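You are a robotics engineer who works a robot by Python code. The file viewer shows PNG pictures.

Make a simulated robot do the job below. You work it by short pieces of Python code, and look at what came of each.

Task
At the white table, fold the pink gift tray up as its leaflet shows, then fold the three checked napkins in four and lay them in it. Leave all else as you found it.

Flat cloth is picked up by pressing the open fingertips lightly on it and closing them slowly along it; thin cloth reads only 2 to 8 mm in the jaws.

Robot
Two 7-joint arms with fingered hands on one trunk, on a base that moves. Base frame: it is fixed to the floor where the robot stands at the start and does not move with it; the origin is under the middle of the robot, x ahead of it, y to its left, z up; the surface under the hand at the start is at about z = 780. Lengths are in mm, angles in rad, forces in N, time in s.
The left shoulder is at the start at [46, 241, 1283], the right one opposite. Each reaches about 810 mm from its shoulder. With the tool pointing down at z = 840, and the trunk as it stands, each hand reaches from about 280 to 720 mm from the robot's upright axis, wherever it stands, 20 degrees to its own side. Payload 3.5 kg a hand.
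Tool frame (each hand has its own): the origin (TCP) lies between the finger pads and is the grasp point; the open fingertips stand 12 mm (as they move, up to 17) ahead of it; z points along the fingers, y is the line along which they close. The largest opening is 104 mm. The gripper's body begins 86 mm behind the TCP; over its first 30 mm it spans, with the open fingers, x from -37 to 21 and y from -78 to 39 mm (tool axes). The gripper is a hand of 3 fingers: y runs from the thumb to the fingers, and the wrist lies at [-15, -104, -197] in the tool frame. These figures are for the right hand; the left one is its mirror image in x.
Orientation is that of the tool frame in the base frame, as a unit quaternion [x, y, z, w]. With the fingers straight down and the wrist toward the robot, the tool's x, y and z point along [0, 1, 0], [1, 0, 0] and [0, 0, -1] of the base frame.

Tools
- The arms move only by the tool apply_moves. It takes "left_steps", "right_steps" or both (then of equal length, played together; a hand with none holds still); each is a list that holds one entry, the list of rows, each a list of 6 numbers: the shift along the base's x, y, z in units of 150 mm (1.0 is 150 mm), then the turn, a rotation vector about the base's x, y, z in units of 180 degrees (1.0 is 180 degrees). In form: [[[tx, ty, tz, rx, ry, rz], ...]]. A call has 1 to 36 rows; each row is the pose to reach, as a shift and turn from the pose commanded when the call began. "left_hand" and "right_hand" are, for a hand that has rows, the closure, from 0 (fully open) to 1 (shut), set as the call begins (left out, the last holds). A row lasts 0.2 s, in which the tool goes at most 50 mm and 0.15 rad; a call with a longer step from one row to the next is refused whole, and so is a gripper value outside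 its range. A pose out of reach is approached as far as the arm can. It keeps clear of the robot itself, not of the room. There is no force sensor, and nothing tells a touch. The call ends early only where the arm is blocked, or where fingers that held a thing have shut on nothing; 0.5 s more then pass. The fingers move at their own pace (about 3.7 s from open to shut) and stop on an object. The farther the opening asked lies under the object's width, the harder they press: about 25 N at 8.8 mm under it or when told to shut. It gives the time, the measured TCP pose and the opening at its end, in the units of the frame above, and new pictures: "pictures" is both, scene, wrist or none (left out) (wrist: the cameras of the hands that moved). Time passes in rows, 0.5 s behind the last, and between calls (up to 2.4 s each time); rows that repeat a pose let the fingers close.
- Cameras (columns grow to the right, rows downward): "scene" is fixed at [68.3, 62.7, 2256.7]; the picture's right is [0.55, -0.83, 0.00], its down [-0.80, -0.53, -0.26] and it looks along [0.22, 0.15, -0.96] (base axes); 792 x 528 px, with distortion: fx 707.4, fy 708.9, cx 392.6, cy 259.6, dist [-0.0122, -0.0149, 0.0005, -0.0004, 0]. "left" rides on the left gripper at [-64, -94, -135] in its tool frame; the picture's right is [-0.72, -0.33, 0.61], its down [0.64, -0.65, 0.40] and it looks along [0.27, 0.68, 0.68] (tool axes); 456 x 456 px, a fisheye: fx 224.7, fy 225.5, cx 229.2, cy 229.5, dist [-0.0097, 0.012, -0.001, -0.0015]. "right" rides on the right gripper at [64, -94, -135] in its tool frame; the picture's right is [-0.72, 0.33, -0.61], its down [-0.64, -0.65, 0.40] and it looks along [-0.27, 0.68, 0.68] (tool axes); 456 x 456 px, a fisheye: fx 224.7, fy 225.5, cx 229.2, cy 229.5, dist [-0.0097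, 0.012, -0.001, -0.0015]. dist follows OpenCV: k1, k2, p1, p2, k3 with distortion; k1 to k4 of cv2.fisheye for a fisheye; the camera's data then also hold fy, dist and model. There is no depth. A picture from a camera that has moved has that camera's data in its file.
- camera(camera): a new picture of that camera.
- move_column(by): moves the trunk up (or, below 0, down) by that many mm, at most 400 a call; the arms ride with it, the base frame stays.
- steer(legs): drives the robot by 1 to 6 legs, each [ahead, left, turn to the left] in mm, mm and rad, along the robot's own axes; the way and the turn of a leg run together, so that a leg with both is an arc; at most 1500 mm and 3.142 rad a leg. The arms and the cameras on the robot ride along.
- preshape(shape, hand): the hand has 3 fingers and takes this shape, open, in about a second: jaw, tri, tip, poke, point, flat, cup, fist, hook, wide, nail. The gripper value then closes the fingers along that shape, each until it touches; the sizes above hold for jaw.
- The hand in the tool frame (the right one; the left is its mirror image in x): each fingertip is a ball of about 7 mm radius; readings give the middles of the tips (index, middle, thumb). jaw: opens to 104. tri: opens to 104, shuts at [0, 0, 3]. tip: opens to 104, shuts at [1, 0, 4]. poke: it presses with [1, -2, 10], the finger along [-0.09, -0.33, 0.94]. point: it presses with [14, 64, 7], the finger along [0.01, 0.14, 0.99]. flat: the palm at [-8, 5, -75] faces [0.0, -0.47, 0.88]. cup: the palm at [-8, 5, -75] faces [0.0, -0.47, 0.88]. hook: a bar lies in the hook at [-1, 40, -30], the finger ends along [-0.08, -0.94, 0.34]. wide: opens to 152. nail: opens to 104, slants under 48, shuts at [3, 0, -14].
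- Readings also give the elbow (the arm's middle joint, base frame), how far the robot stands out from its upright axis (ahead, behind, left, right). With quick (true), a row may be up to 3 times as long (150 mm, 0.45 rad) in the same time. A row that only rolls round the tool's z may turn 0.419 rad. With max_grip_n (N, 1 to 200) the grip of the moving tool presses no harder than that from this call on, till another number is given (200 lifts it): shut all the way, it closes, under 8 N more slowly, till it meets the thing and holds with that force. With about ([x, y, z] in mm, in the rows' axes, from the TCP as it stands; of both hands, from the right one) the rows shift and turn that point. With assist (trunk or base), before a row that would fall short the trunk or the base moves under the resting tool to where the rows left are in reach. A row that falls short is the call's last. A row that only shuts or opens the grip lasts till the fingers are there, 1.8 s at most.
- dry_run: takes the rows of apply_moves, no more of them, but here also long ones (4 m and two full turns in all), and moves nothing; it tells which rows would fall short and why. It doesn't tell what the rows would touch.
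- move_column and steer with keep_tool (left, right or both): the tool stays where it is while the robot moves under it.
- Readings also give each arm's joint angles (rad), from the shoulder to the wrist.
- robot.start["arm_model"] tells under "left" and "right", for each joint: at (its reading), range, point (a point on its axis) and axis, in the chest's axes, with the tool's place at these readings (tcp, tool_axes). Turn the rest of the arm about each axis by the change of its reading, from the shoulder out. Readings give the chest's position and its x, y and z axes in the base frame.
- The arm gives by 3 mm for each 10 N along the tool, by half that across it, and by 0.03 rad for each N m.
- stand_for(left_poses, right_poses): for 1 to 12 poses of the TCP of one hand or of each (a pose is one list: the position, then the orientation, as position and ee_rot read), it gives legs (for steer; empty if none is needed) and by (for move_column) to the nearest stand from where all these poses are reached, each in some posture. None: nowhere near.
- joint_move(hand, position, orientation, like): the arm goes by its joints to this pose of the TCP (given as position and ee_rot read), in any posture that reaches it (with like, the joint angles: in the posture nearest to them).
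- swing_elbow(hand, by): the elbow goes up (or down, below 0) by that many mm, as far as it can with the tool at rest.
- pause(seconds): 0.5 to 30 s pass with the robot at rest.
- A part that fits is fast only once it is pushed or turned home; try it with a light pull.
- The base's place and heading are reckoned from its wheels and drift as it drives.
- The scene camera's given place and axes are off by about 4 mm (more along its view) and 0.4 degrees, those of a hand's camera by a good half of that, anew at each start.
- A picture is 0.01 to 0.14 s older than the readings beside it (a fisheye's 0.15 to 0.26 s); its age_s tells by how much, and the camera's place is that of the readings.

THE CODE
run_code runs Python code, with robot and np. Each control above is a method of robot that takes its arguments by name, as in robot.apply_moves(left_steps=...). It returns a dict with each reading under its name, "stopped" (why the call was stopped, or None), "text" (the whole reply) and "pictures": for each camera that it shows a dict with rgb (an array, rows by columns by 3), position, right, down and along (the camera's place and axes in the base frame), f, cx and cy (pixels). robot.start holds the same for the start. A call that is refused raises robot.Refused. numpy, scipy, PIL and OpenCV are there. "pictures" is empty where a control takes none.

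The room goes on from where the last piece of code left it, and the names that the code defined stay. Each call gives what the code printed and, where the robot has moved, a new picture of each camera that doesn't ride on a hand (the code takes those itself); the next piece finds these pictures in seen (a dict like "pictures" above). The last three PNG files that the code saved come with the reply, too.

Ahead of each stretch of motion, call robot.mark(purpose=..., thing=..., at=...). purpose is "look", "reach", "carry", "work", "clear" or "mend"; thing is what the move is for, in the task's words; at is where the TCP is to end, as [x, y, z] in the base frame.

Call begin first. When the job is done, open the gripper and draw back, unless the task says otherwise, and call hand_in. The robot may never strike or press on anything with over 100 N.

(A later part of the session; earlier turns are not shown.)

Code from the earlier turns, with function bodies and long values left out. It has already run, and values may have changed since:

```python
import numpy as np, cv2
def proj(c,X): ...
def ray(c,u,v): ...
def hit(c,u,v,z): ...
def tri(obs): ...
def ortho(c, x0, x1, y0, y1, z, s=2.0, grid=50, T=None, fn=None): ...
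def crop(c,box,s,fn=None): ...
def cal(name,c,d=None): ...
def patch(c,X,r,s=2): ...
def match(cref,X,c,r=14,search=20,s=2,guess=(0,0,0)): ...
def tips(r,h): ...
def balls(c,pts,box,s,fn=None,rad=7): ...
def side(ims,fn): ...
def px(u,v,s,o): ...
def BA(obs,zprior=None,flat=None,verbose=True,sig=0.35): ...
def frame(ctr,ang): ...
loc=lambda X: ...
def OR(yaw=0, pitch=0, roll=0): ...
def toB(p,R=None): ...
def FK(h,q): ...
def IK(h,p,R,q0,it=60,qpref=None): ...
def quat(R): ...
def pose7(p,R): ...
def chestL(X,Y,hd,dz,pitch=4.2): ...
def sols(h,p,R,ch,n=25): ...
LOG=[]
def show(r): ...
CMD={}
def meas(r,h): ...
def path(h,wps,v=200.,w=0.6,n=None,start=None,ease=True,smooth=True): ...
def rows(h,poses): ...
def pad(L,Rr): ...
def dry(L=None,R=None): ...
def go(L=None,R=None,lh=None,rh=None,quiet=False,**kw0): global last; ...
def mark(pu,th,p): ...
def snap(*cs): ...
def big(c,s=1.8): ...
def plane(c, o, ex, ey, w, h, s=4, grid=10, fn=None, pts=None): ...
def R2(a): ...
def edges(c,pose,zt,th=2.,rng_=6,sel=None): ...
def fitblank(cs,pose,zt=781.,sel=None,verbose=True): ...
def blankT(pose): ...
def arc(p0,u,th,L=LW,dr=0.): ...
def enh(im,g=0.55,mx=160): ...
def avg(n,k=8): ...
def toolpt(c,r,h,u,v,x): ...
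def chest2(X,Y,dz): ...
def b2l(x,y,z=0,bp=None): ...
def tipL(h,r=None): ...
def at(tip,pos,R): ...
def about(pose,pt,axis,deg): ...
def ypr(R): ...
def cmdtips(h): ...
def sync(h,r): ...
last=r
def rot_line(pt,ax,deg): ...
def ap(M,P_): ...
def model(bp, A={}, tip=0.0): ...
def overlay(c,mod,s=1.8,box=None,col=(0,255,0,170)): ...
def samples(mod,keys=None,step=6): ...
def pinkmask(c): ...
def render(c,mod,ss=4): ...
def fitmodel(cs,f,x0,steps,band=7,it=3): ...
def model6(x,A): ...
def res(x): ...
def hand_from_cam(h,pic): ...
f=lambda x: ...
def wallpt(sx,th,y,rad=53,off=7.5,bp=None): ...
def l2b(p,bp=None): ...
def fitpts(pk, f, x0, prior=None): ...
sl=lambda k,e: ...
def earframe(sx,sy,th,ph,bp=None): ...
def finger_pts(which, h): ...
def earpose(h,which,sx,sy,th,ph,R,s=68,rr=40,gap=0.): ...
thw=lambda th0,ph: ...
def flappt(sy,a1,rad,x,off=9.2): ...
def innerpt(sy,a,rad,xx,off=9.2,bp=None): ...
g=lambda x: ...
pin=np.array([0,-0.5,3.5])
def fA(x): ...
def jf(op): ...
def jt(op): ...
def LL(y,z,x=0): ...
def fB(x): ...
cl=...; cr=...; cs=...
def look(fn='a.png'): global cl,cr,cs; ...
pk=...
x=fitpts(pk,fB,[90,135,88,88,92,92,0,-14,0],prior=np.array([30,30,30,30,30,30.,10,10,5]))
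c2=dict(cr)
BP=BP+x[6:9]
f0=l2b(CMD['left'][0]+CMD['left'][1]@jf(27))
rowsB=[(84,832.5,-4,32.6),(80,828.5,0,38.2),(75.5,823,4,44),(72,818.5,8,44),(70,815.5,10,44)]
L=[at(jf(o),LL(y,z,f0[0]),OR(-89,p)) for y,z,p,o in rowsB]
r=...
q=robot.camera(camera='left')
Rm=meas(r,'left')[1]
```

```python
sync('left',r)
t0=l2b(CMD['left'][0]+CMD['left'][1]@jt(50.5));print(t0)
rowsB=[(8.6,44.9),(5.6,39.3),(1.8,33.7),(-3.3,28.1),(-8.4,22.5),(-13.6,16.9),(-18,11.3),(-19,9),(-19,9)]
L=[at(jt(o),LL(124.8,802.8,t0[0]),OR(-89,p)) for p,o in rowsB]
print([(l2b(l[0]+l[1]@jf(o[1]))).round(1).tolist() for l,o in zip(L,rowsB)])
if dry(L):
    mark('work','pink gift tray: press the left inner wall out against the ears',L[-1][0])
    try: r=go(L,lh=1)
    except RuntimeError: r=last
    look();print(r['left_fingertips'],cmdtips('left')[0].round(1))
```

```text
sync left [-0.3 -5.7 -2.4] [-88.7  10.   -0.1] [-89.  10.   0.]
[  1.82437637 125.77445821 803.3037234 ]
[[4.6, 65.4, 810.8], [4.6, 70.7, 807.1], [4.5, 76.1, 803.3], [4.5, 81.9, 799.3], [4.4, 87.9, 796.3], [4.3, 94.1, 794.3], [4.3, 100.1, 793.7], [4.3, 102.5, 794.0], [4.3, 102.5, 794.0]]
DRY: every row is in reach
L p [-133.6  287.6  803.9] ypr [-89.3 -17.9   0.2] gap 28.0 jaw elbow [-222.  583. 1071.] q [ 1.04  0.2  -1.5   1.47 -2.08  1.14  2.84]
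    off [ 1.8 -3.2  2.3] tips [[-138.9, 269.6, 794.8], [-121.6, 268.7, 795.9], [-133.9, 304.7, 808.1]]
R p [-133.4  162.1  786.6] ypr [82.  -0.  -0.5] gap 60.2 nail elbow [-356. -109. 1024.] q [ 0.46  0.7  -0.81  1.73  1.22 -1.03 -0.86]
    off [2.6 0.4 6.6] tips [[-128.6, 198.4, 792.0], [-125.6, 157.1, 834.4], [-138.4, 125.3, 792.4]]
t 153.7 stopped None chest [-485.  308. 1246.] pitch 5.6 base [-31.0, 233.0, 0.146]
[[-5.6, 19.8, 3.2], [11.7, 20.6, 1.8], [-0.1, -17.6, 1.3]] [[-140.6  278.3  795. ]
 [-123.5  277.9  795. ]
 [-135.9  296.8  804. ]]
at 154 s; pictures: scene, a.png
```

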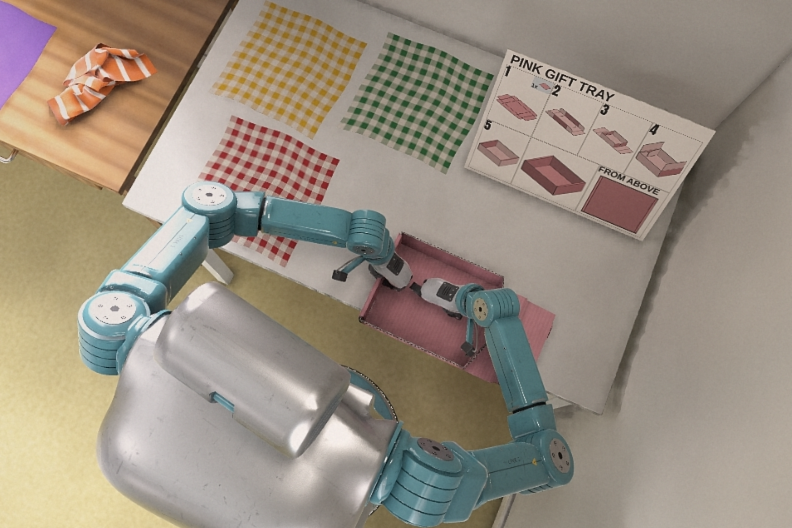

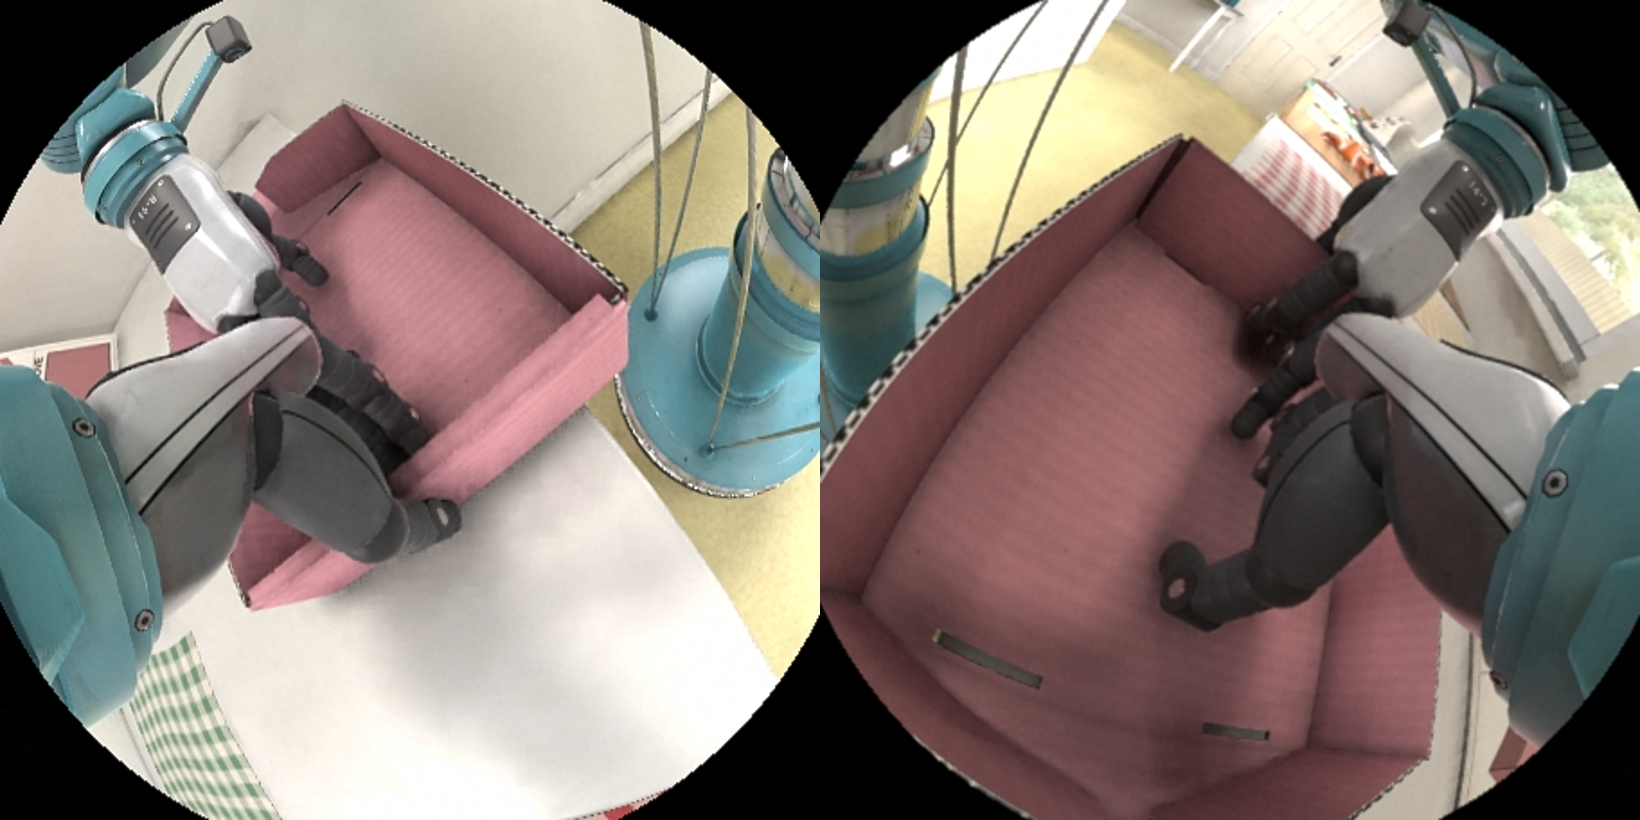

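```python
look()
print(cmdtips('left')[0].round(1))
c2=dict(cr);c2['rgb']=(255*(cr['rgb']/255.)**0.55).astype(np.uint8)
crop(c2,(150,60,310,220),7,'b.png')
uv=proj(cs,toB([BP[0],BP[1],800]))
bx=(int(uv[0]-100),int(uv[1]-100),int(uv[0]+140),int(uv[1]+120))
crop(cs,bx,4.5,'c.png')
```

```text
[[-140.6  278.3  795. ]
 [-123.5  277.9  795. ]
 [-135.9  296.8  804. ]]
at 154 s; pictures: scene, a.png, b.png, c.png
```

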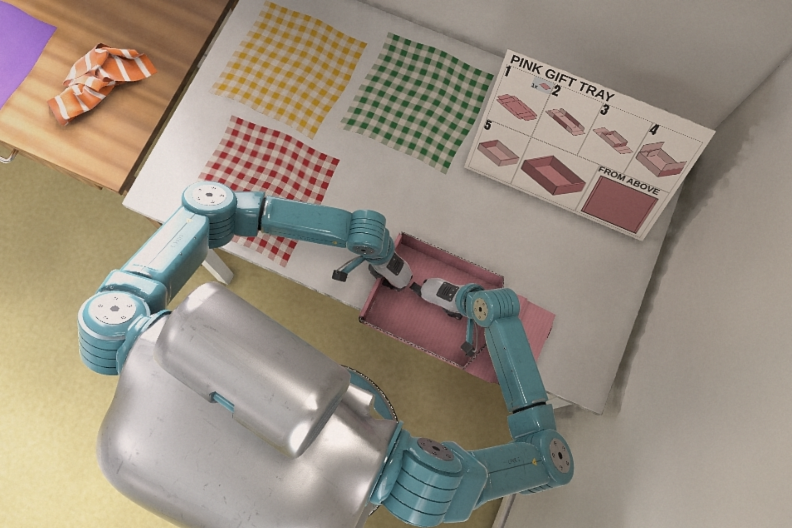

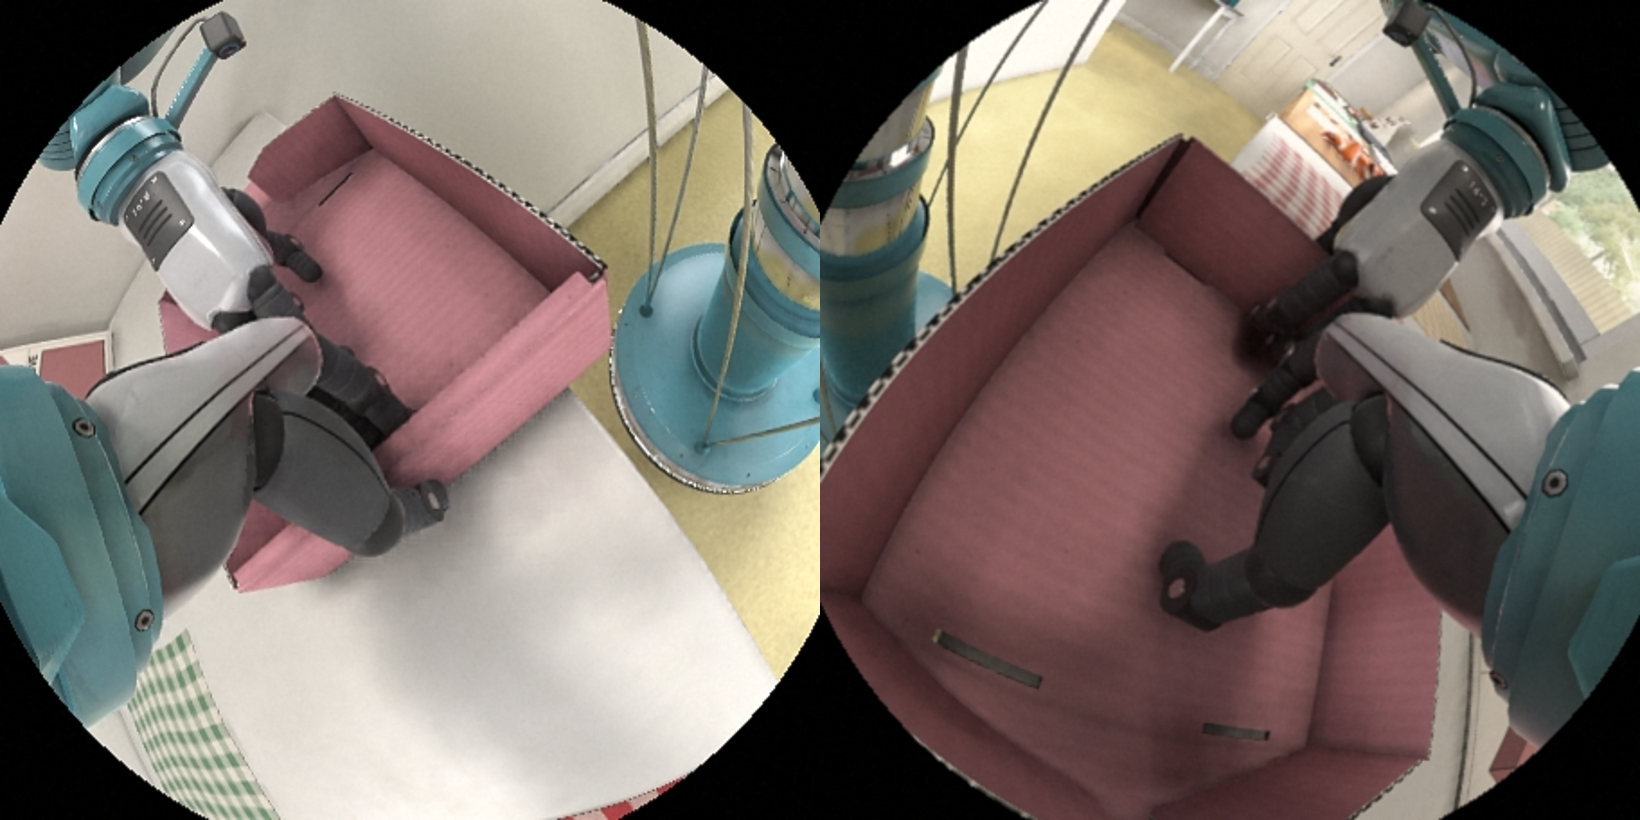

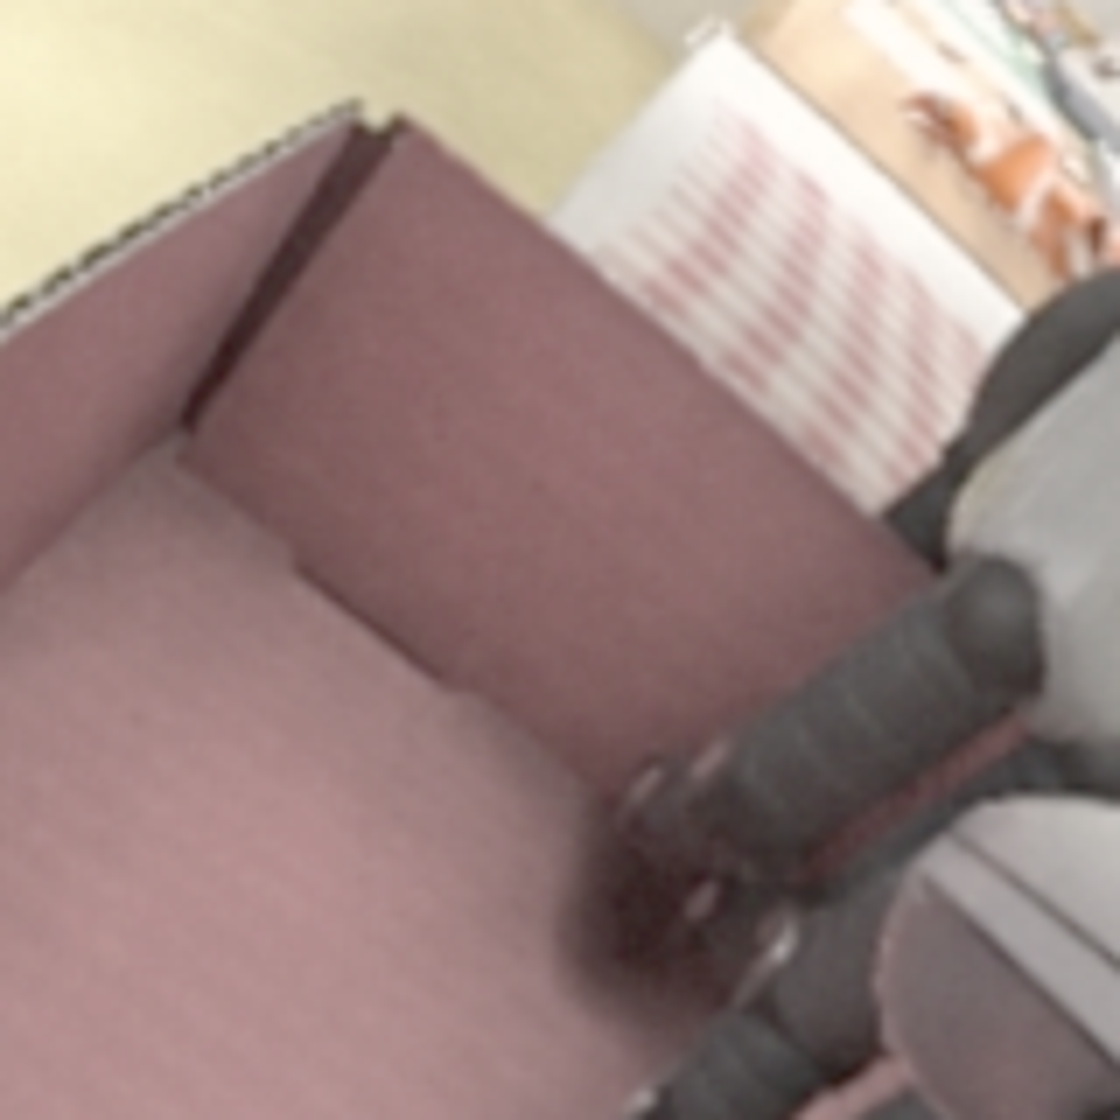

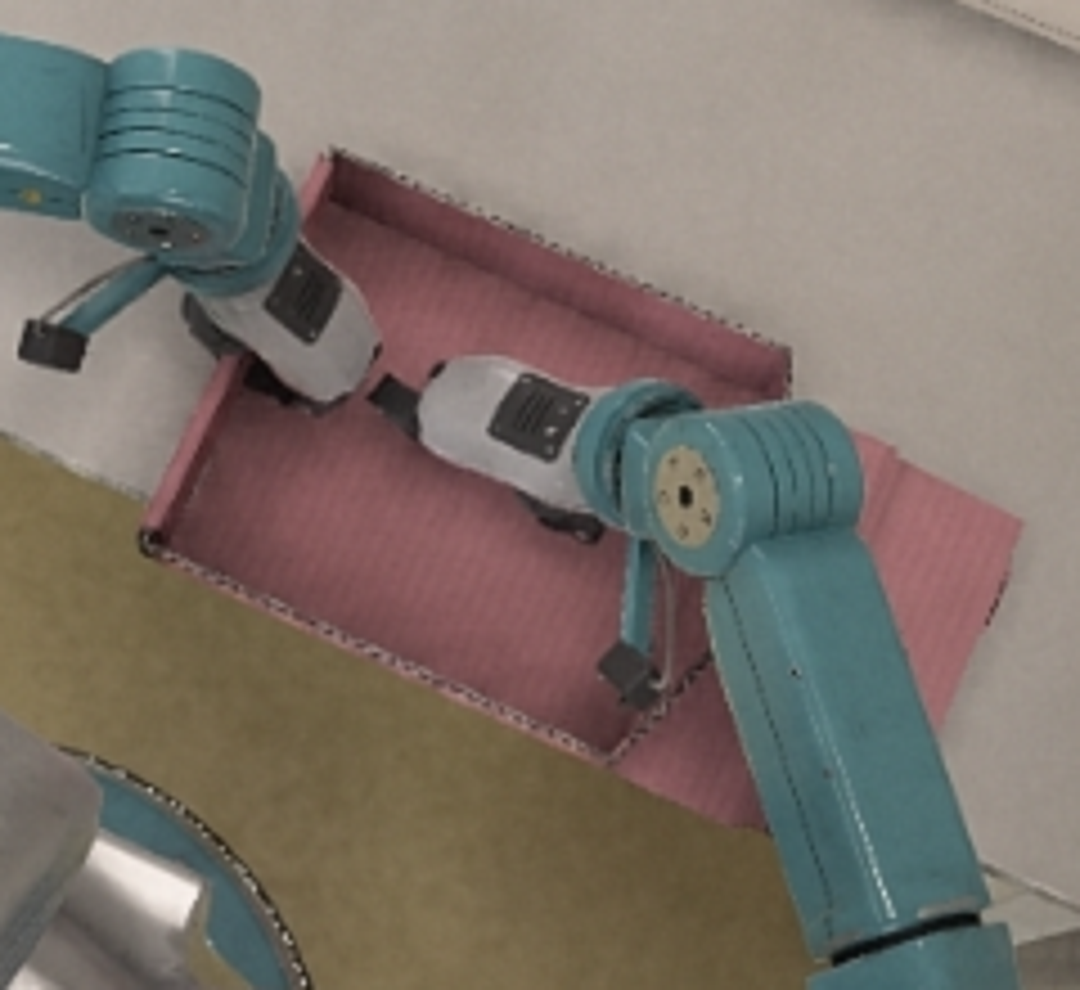

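```python
def p7(u,v): return ((150+u/7)*1.8,(60+v/7)*1.8)
pk=[(cr,p7(180,457),1.8,lambda m:m['Li'][10]),(cr,p7(403,115),1.8,lambda m:m['Li'][11]),(cl,(607,281),1.8,lambda m:m['L'][2]),(cl,(612,335),1.8,lambda m:m['L'][3]),(cl,(238,592),1.8,lambda m:m['L'][1]),(cl,(325,572),1.8,lambda m:m['L'][0]),
    (cl,(335,94),1.8,lambda m:m['N'][2]),(cr,p7(360,100),1.8,lambda m:m['N'][1]),(cl,(607,265),1.8,lambda m:m['N'][1]),(cr,(607,760),1.8,lambda m:m['F'][2]),
    (cr,(115,630),1.8,lambda m:m['slot-1-1'][2]),(cr,(222,678),1.8,lambda m:m['slot-1-1'][3]),(cr,(383,724),1.8,lambda m:m['slot1-1'][3]),(cr,(449,733),1.8,lambda m:m['slot1-1'][2])]
x=fitpts(pk,fB,[90,178,88,88,90,90,0,-4,0],prior=np.array([30,30,30,30,30,30.,10,10,5]));print(x.round(1).tolist())
side([overlay(cl,fB(x)),overlay(cr,fB(x))],'a.png')
overlay(c2,fB(x),7,(150,60,310,220)).save('b.png')
overlay(cs,fB(x),4.5,bx).save('c.png')
```

```text
[ 93.6 181.7  85.9  87.9  90.   90.   -1.5  -2.4   0.7] rms 3.54
[93.6, 181.7, 85.9, 87.9, 90.0, 90.0, -1.5, -2.4, 0.7]
at 154 s; pictures: a.png, b.png, c.png
```

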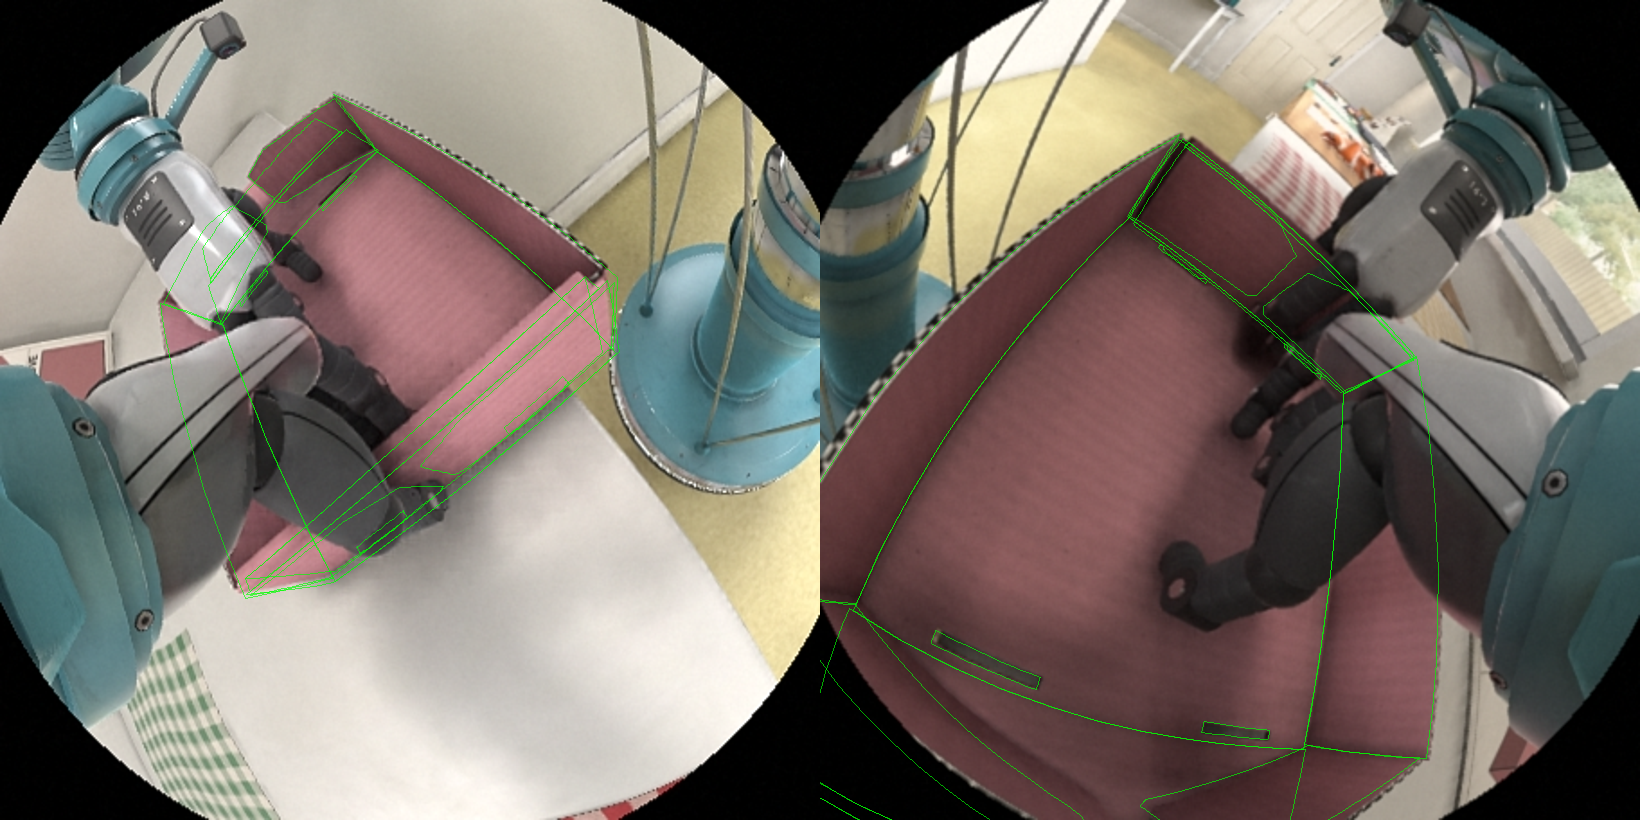

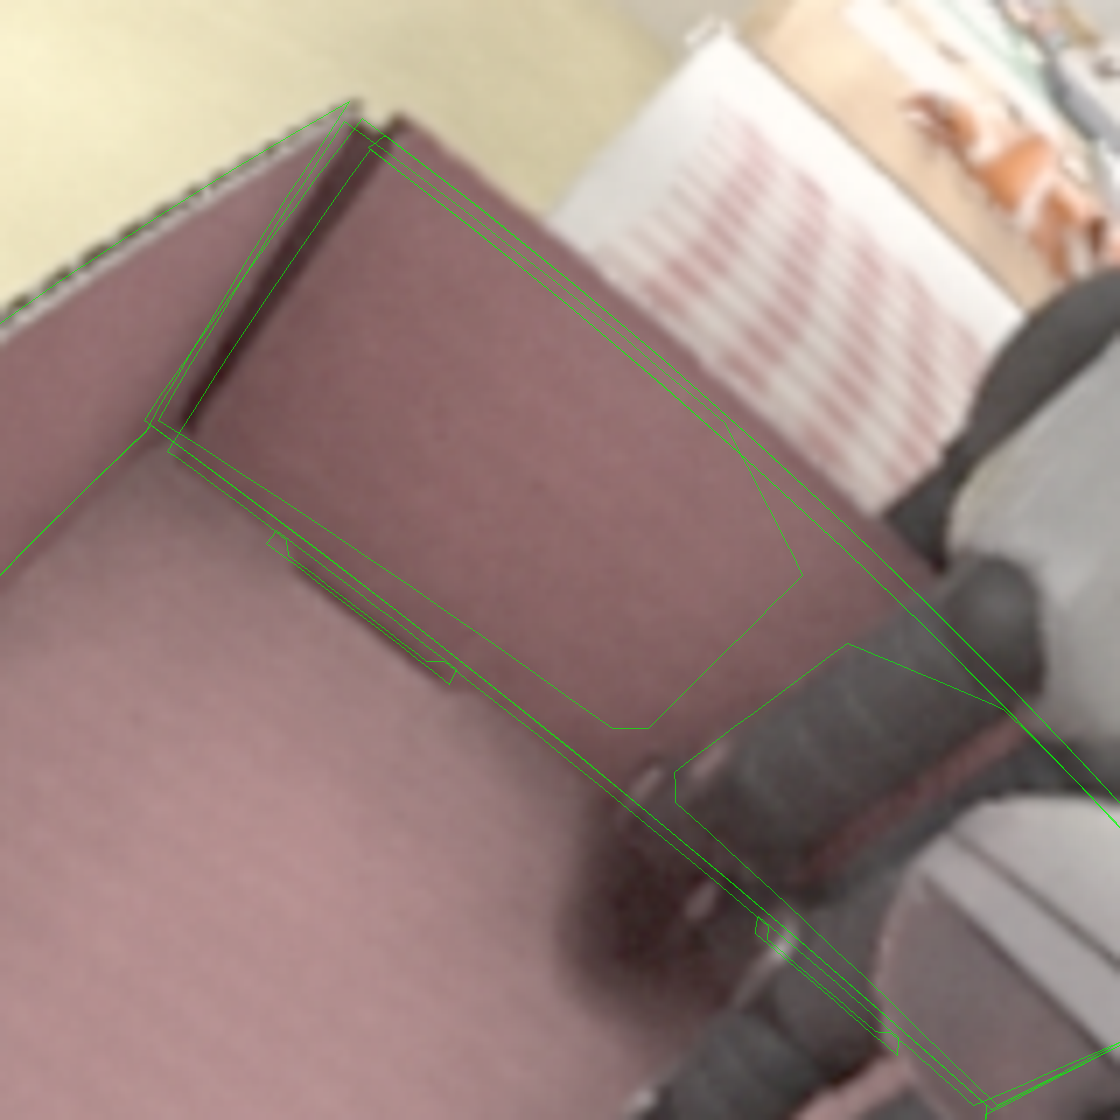

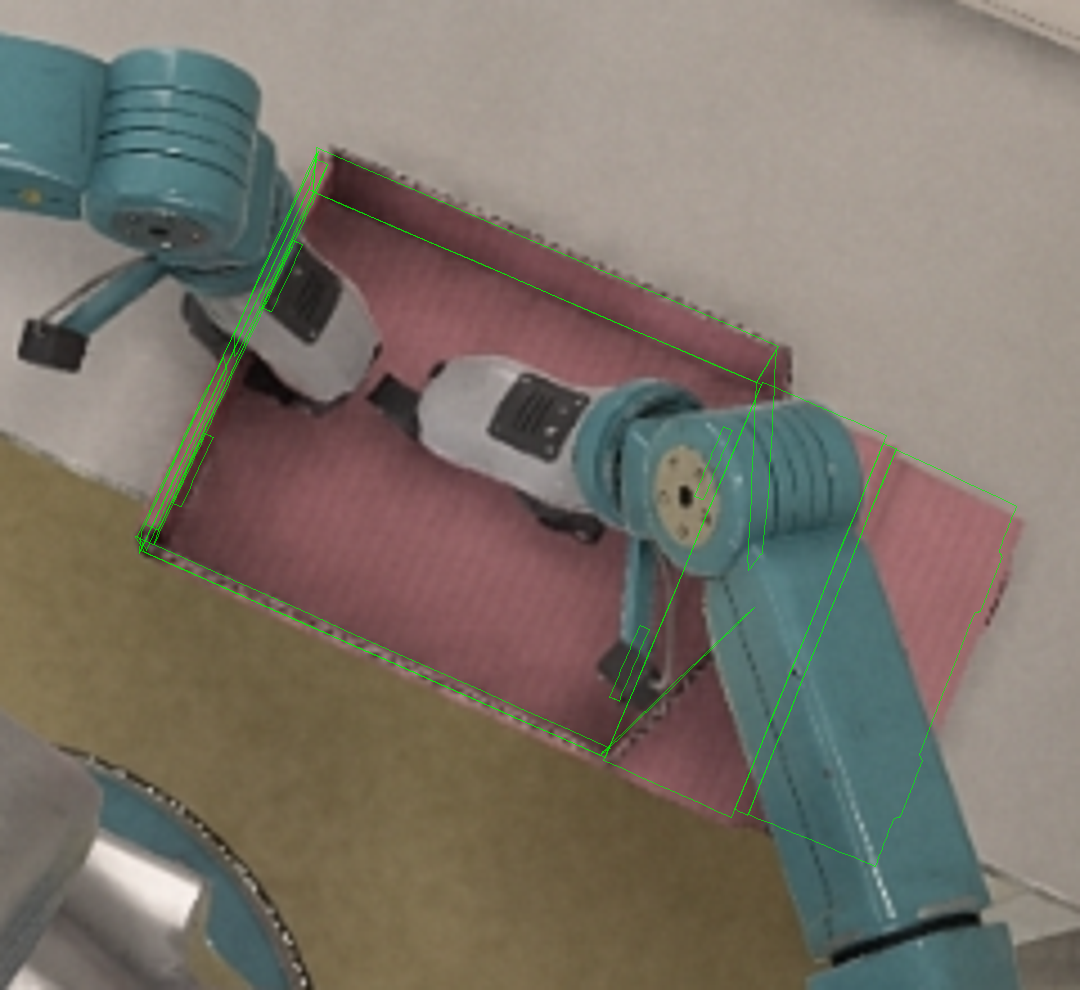

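```python
th=CMD['left'][0]+CMD['left'][1]@jt(7)
L=[at(jt(7),th+[0,0,dz],OR(-89,p)) for dz,p in ((-2,-21),(-4,-24),(-5,-25),(-5,-25))]
if dry(L):
    mark('work','pink gift tray: press the left tabs down into their slots',L[-1][0])
    try: r=go(L)
    except RuntimeError: r=last
    look();print(r['left_fingertips'],cmdtips('left')[0].round(1))
    c3=dict(cr);c3['rgb']=(255*(cr['rgb']/255.)**0.55).astype(np.uint8)
    side([crop(c2,(160,65,260,185),7),crop(c3,(160,65,260,185),7)],'b.png')
```

```text
DRY: every row is in reach
L p [-134.6  287.7  801.4] ypr [-89.6 -23.7  -0.1] gap 16.0 jaw elbow [-217.  561. 1075.] q [ 1.07  0.13 -1.53  1.4  -2.08  1.22  2.85]
    off [ 0.8 -3.2  6. ] tips [[-138.6, 278.8, 795.1], [-123.4, 276.2, 795.7], [-134.2, 296.7, 804.3]]
R p [-134.2  162.6  786.4] ypr [82.   0.1 -0.5] gap 59.8 nail elbow [-356. -109. 1024.] q [ 0.46  0.7  -0.81  1.73  1.22 -1.03 -0.87]
    off [1.8 1.  6.4] tips [[-129.3, 198.9, 791.9], [-126.3, 157.5, 834.2], [-140.1, 125.2, 793.2]]
t 155.4 stopped None chest [-486.  309. 1247.] pitch 5.5 base [-31.0, 233.0, 0.146]
[[-4.1, 10.7, 2.2], [11.1, 12.9, 0.5], [0.4, -9.4, 1.0]] [[-139.2  281.1  789. ]
 [-123.3  278.8  789. ]
 [-134.7  298.6  798. ]]
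at 155 s; pictures: scene, a.png, b.png
```

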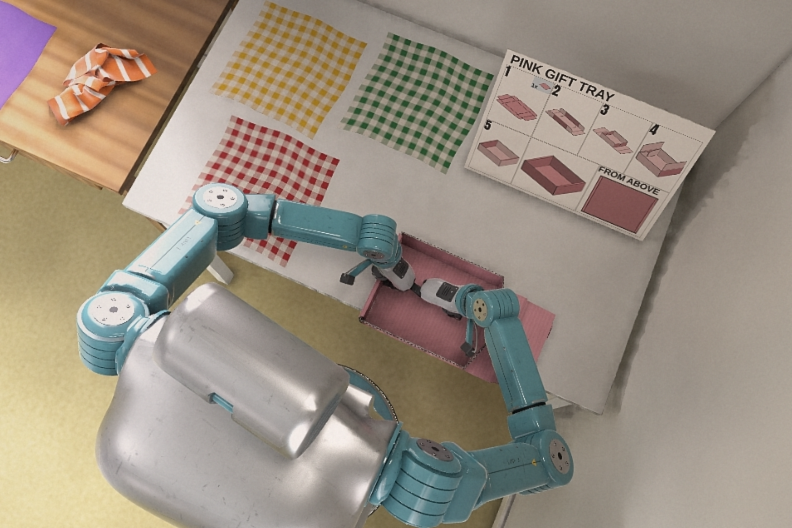

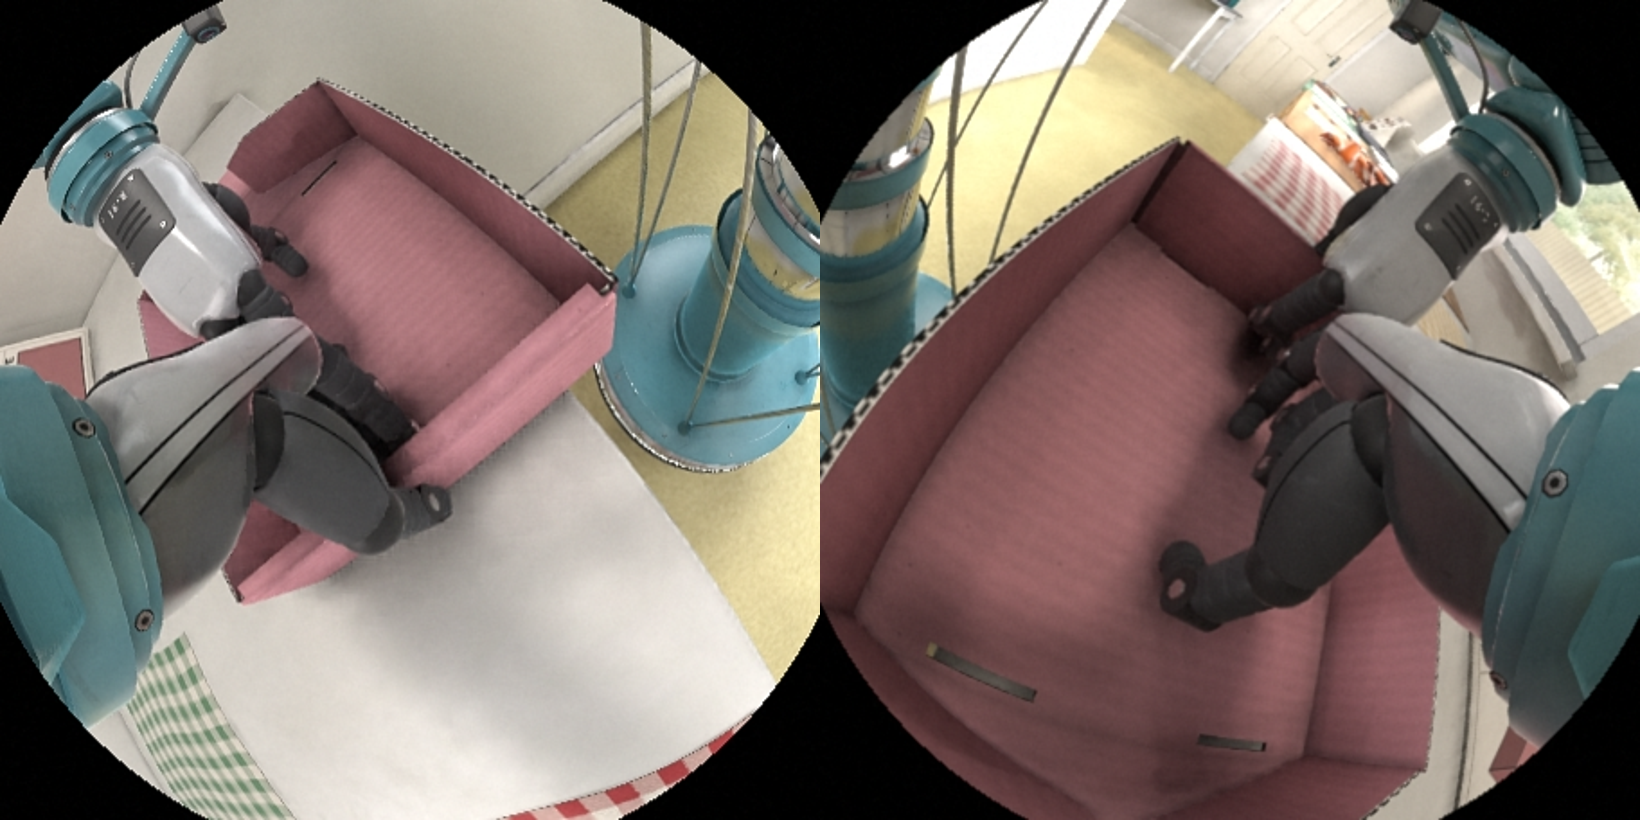

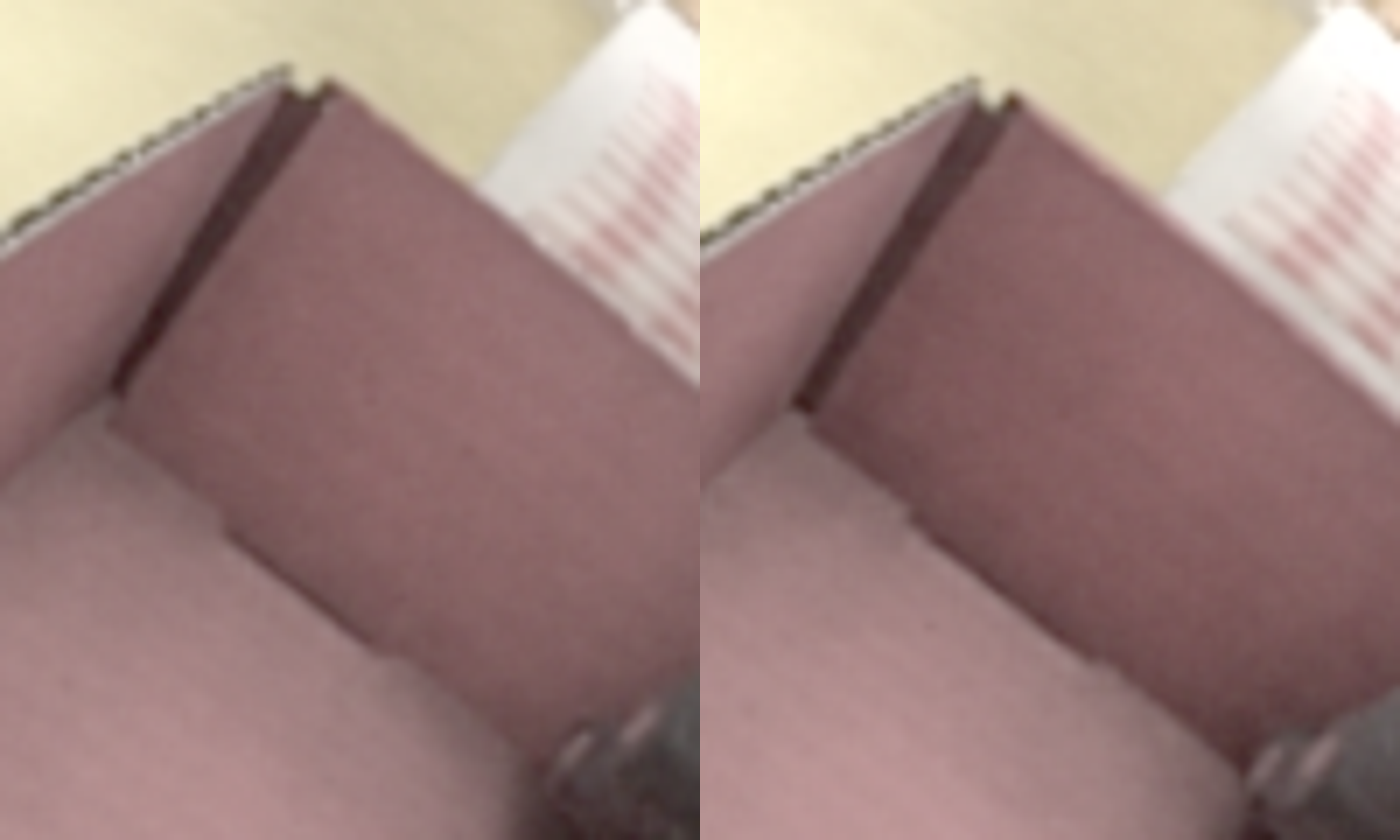

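```python
A0={'L':(90,90,90),'N':86,'F':88,'NL':90,'FL':90,'NR':71,'FR':67}
g=lambda x:model(x[:3],dict(A0,N=x[3],F=x[4]))
x=fitmodel([cl,cr,cs],g,list(BP+[-1,-5,.3])+[86,88],[.7,.7,.2,1.5,1.5]);print(x.round(1))
side([overlay(c,g(x)) for c in (cl,cr)],'a.png');overlay(cs,g(x),4.5,bx).save('b.png')
def kf(op): return np.array([-2.5,7.2+op/2,4.0])
def kt(op): return np.array([-0.2,-7.8-op/2,3.0])
bpk=x[:3].copy()
for yc in (290,330):
    BP=np.array([-139,yc,0.])
    RE=OR(89,28)
    S=[at(kt(60),b2l(-84,-266,762),RE),at(kt(60),b2l(-84,-240,762),RE)]+[at(kt(60),flappt(-1,t,rd,xx),RE) for t,rd,xx in ((13,116,-76),(45,112,-42))]+[at(kt(25),innerpt(-1,(90,8,8),43,0),OR(89,p)) for p in (20,0,-30)]
    S+=[at(pin,innerpt(-1,(94,b/2,b/2),43,0,off=0),OR(89,-30)) for b in (20,60)]+[at(kt(25),b2l(0,-72,858),OR(89,20)),at(kf(13),b2l(0,-53,850),OR(89,-6)),at(kf(60),b2l(0,-54,838),OR(89,9)),at(kt(9),b2l(0,-125,800),OR(89,-25))]
    W=[(CMD['right'][0]+[0,0,90],CMD['right'][1]),at(kt(60),b2l(-84,-275,850),RE)]
    print(yc);dry(R=W+S)
    print([ (p+R@np.array([-15,-104,-197])).round(0).tolist() for p,R in S[:2]])
BP=bpk
```

```text
[-138.8  172.4    0.5   87.5   86.7]
290
DRY: right hand would fall short: row 10, 11, 12, 13 (row 10: the arm would meet the other arm; short by 6.0 mm and 0.0 rad; another posture of the arm reaches the last pose; with assist the robot looks for a place from which the rows are in reach)
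[[-211.0, -129.0, 908.0], [-211.0, -103.0, 908.0]]
330
DRY: right hand would fall short: row 7, 8, 9, 10, 11, 12, 13, 14 (row 7: the arm would meet the other arm; short by 10.0 mm and 0.017 rad; another posture of the arm reaches the last pose; with assist the robot looks for a place from which the rows are in reach)
[[-211.0, -89.0, 908.0], [-211.0, -63.0, 908.0]]
at 155 s; pictures: scene, a.png, b.png
```

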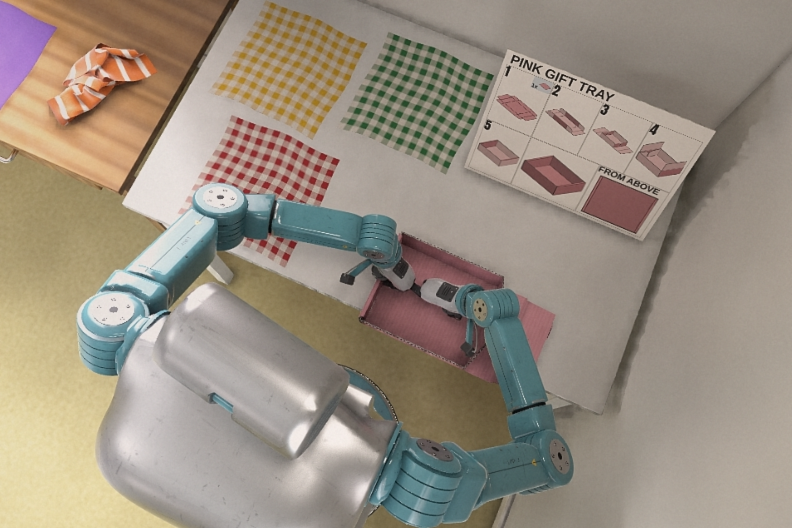

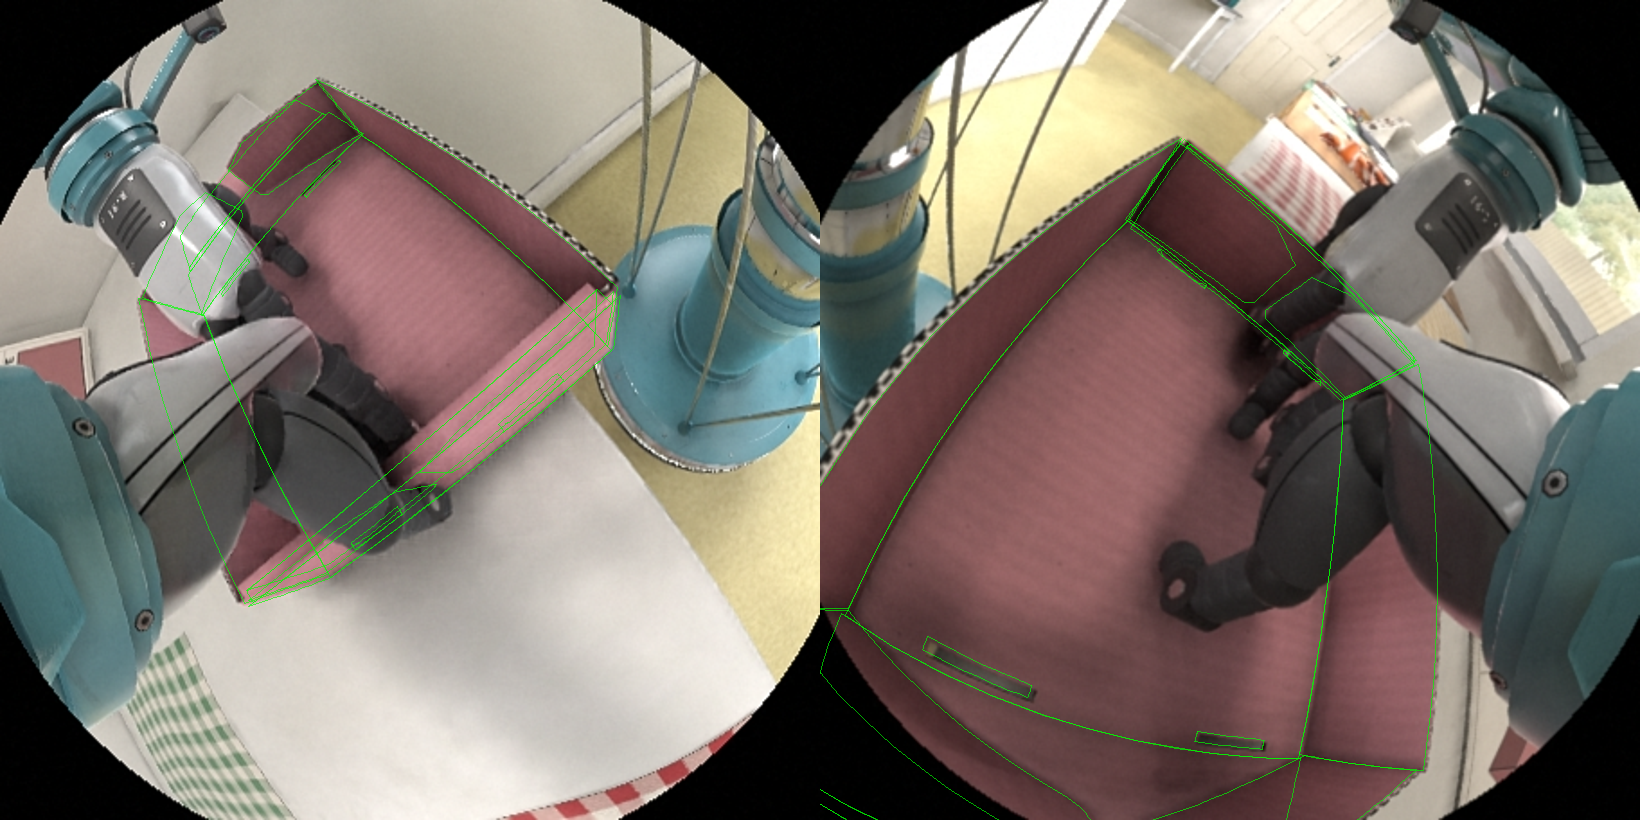

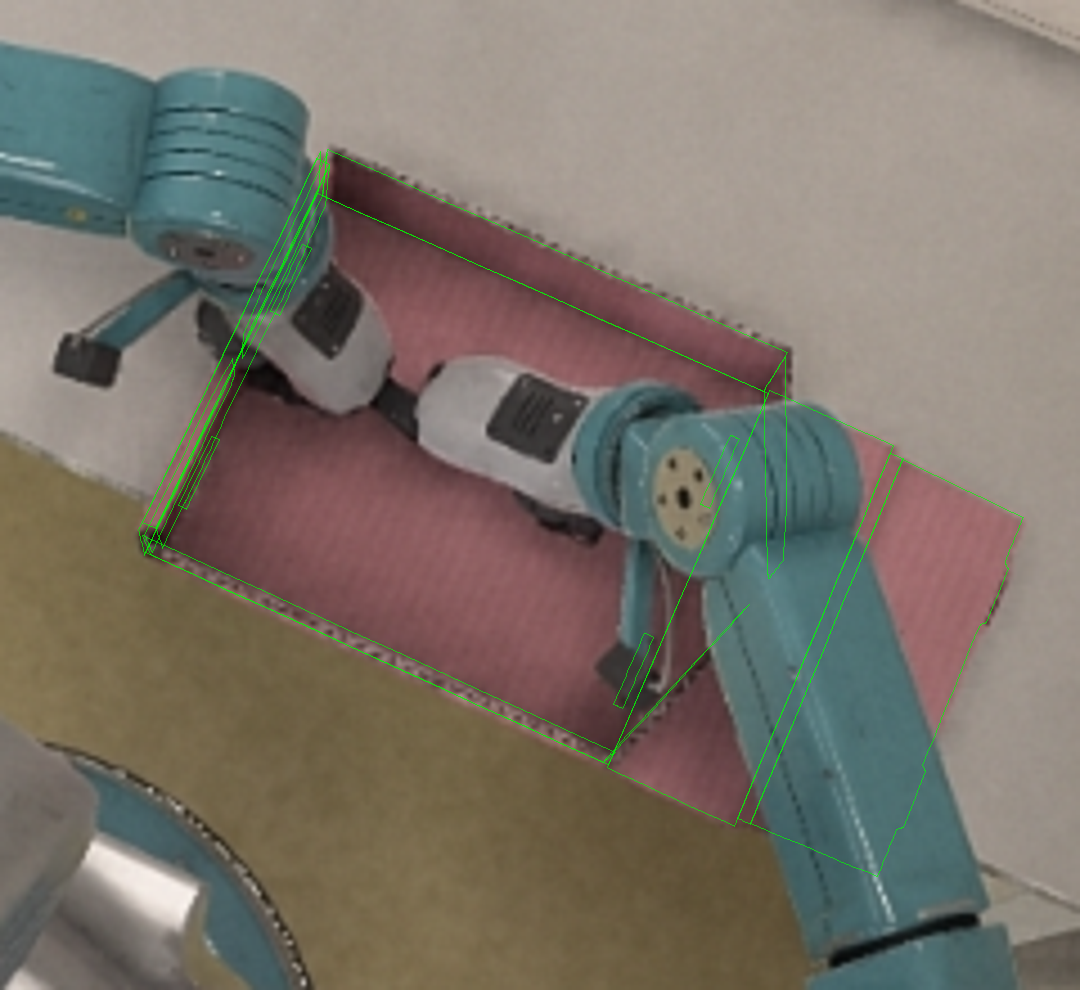

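```python
for q in LOG[-32:-8]:
    p,R=meas(q,'left');print(q['clock'],p.round(0),ypr(R),loc(q['left_elbow']).round(0),np.round(q['left_joint angles'],2))
for yc in (330,):
    BP=np.array([-139,yc,0.])
    S=[at(kt(60),b2l(-84,-266,762),RE),at(kt(60),b2l(-84,-240,762),RE)]+[at(kt(60),flappt(-1,t,rd,xx),RE) for t,rd,xx in ((13,116,-76),(45,112,-42))]+[at(kt(25),innerpt(-1,(90,8,8),43,0),OR(89,p)) for p in (20,0,-30)]
    S+=[at(pin,innerpt(-1,(94,b/2,b/2),43,0,off=0),OR(89,-30)) for b in (20,60)]+[at(kt(25),b2l(0,-72,858),OR(89,20)),at(kf(13),b2l(0,-53,850),OR(89,-6)),at(kf(60),b2l(0,-54,838),OR(89,9)),at(kt(9),b2l(0,-125,800),OR(89,-25))]
    W=[(CMD['right'][0]+[0,0,90],CMD['right'][1]),at(kt(60),b2l(-84,-275,850),RE)]
    LH=[CMD['left'],(b2l(0,115,805),OR(-89,-15)),(b2l(0,100,870),OR(-85,0)),(b2l(0,30,870),OR(-80)),(b2l(0,30,787),OR(-80))]
    print(yc);dry(L=LH,R=W+S)
BP=bpk
```

```text
83.3 [-144.  247.  786.] [-79.9   0.8   0.2] [-184.  583. 1140.] [ 1.37  0.19 -2.1   1.54  0.99 -0.35  0.34]
87.4 [-143.  247.  786.] [-79.7   0.8   0.2] [-184.  583. 1140.] [ 1.37  0.19 -2.1   1.54  0.99 -0.35  0.34]
90.5 [-140.  247.  785.] [-79.6   1.1   0.5] [-184.  583. 1139.] [ 1.37  0.19 -2.1   1.54  0.98 -0.35  0.34]
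91.2 [-140.  247.  785.] [-79.6   1.2   0.4] [-184.  583. 1139.] [ 1.37  0.19 -2.1   1.54  0.98 -0.35  0.34]
93.1 [-141.  247.  785.] [-79.6   1.6   0.3] [-185.  585. 1138.] [ 1.36  0.19 -2.1   1.54  0.98 -0.34  0.34]
94.5 [-141.  248.  785.] [-79.5   1.6   0.3] [-185.  585. 1137.] [ 1.36  0.2  -2.1   1.54  0.97 -0.35  0.34]
97.0 [-141.  246.  786.] [-80.    0.4   0.5] [-183.  580. 1141.] [ 1.38  0.18 -2.11  1.54  1.   -0.36  0.34]
97.9 [-141.  247.  786.] [-80.    0.5   0.4] [-183.  581. 1141.] [ 1.38  0.18 -2.11  1.54  1.   -0.36  0.34]
101.6 [-141.  247.  785.] [-79.5   1.2   0.3] [-185.  585. 1138.] [ 1.36  0.19 -2.1   1.54  0.98 -0.35  0.34]
104.1 [-141.  247.  785.] [-79.4   1.1   0.3] [-185.  585. 1138.] [ 1.36  0.19 -2.1   1.54  0.98 -0.35  0.35]
105.6 [-141.  248.  785.] [-79.5   1.    0.3] [-184.  583. 1139.] [ 1.37  0.19 -2.1   1.54  0.98 -0.35  0.34]
110.4 [-53. 406. 823.] [  2.4 -21.5   0.4] [-196.  649. 1150.] [ 1.36  0.42 -1.81  1.54  1.   -1.15  1.35]
113.2 [-142.  287.  843.] [  2.5 -21.9   0.2] [-183.  570. 1139.] [ 1.34  0.15 -1.81  1.68  0.94 -1.37  1.7 ]
114.8 [-136.  371.  841.] [  2.5 -21.9   0.2] [-195.  648. 1150.] [ 1.37  0.41 -1.84  1.86  0.91 -1.31  1.65]
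117.9 [-248.  377.  818.] [-34.8  22.    0.1] [-307.  736. 1066.] [ 0.9   0.74 -2.14  2.26 -0.71 -1.18  1.68]
120.6 [-169.  261.  846.] [-34.6  21.9   0.1] [-236.  632. 1065.] [ 1.05  0.36 -1.96  2.05 -0.3  -1.22  1.59]
123.1 [-215.  432.  868.] [-62.1  26.1  -0.2] [-356.  818. 1158.] [ 1.11  1.18 -2.    2.23 -1.03 -0.23  1.88]
127.2 [-233.  453.  781.] [-87.3  28.   -0.2] [-405.  785. 1062.] [ 0.37  0.98 -1.09  1.72 -0.86  0.67  1.27]
129.8 [-177.  374.  890.] [-87.2  27.9  -0.3] [-332.  774. 1089.] [ 0.78  0.92 -1.28  1.95 -1.15  0.54  1.92]
132.1 [-139.  308.  902.] [-88.7  27.9  -0.2] [-278.  722. 1079.] [ 0.94  0.69 -1.35  1.8  -1.25  0.55  2.09]
134.2 [-139.  304.  887.] [-88.8 -16.1   0.3] [-190.  619. 1141.] [ 1.32  0.32 -1.61  1.73 -1.88  1.12  3.01]
135.7 [-138.  315.  892.] [-88.7 -29.8   0.2] [-191.  579. 1121.] [ 1.25  0.19 -1.5   1.63 -1.97  1.46  3.01]
137.2 [-137.  294.  881.] [-88.9 -30.    0.2] [-191.  557. 1117.] [ 1.24  0.11 -1.51  1.54 -1.98  1.45  3.  ]
138.2 [-137.  286.  868.] [-88.8 -30.5   0.1] [-194.  545. 1111.] [ 1.22  0.08 -1.53  1.48 -2.    1.43  2.99]
330
DRY: every row is in reach
at 155 s; pictures: scene
```

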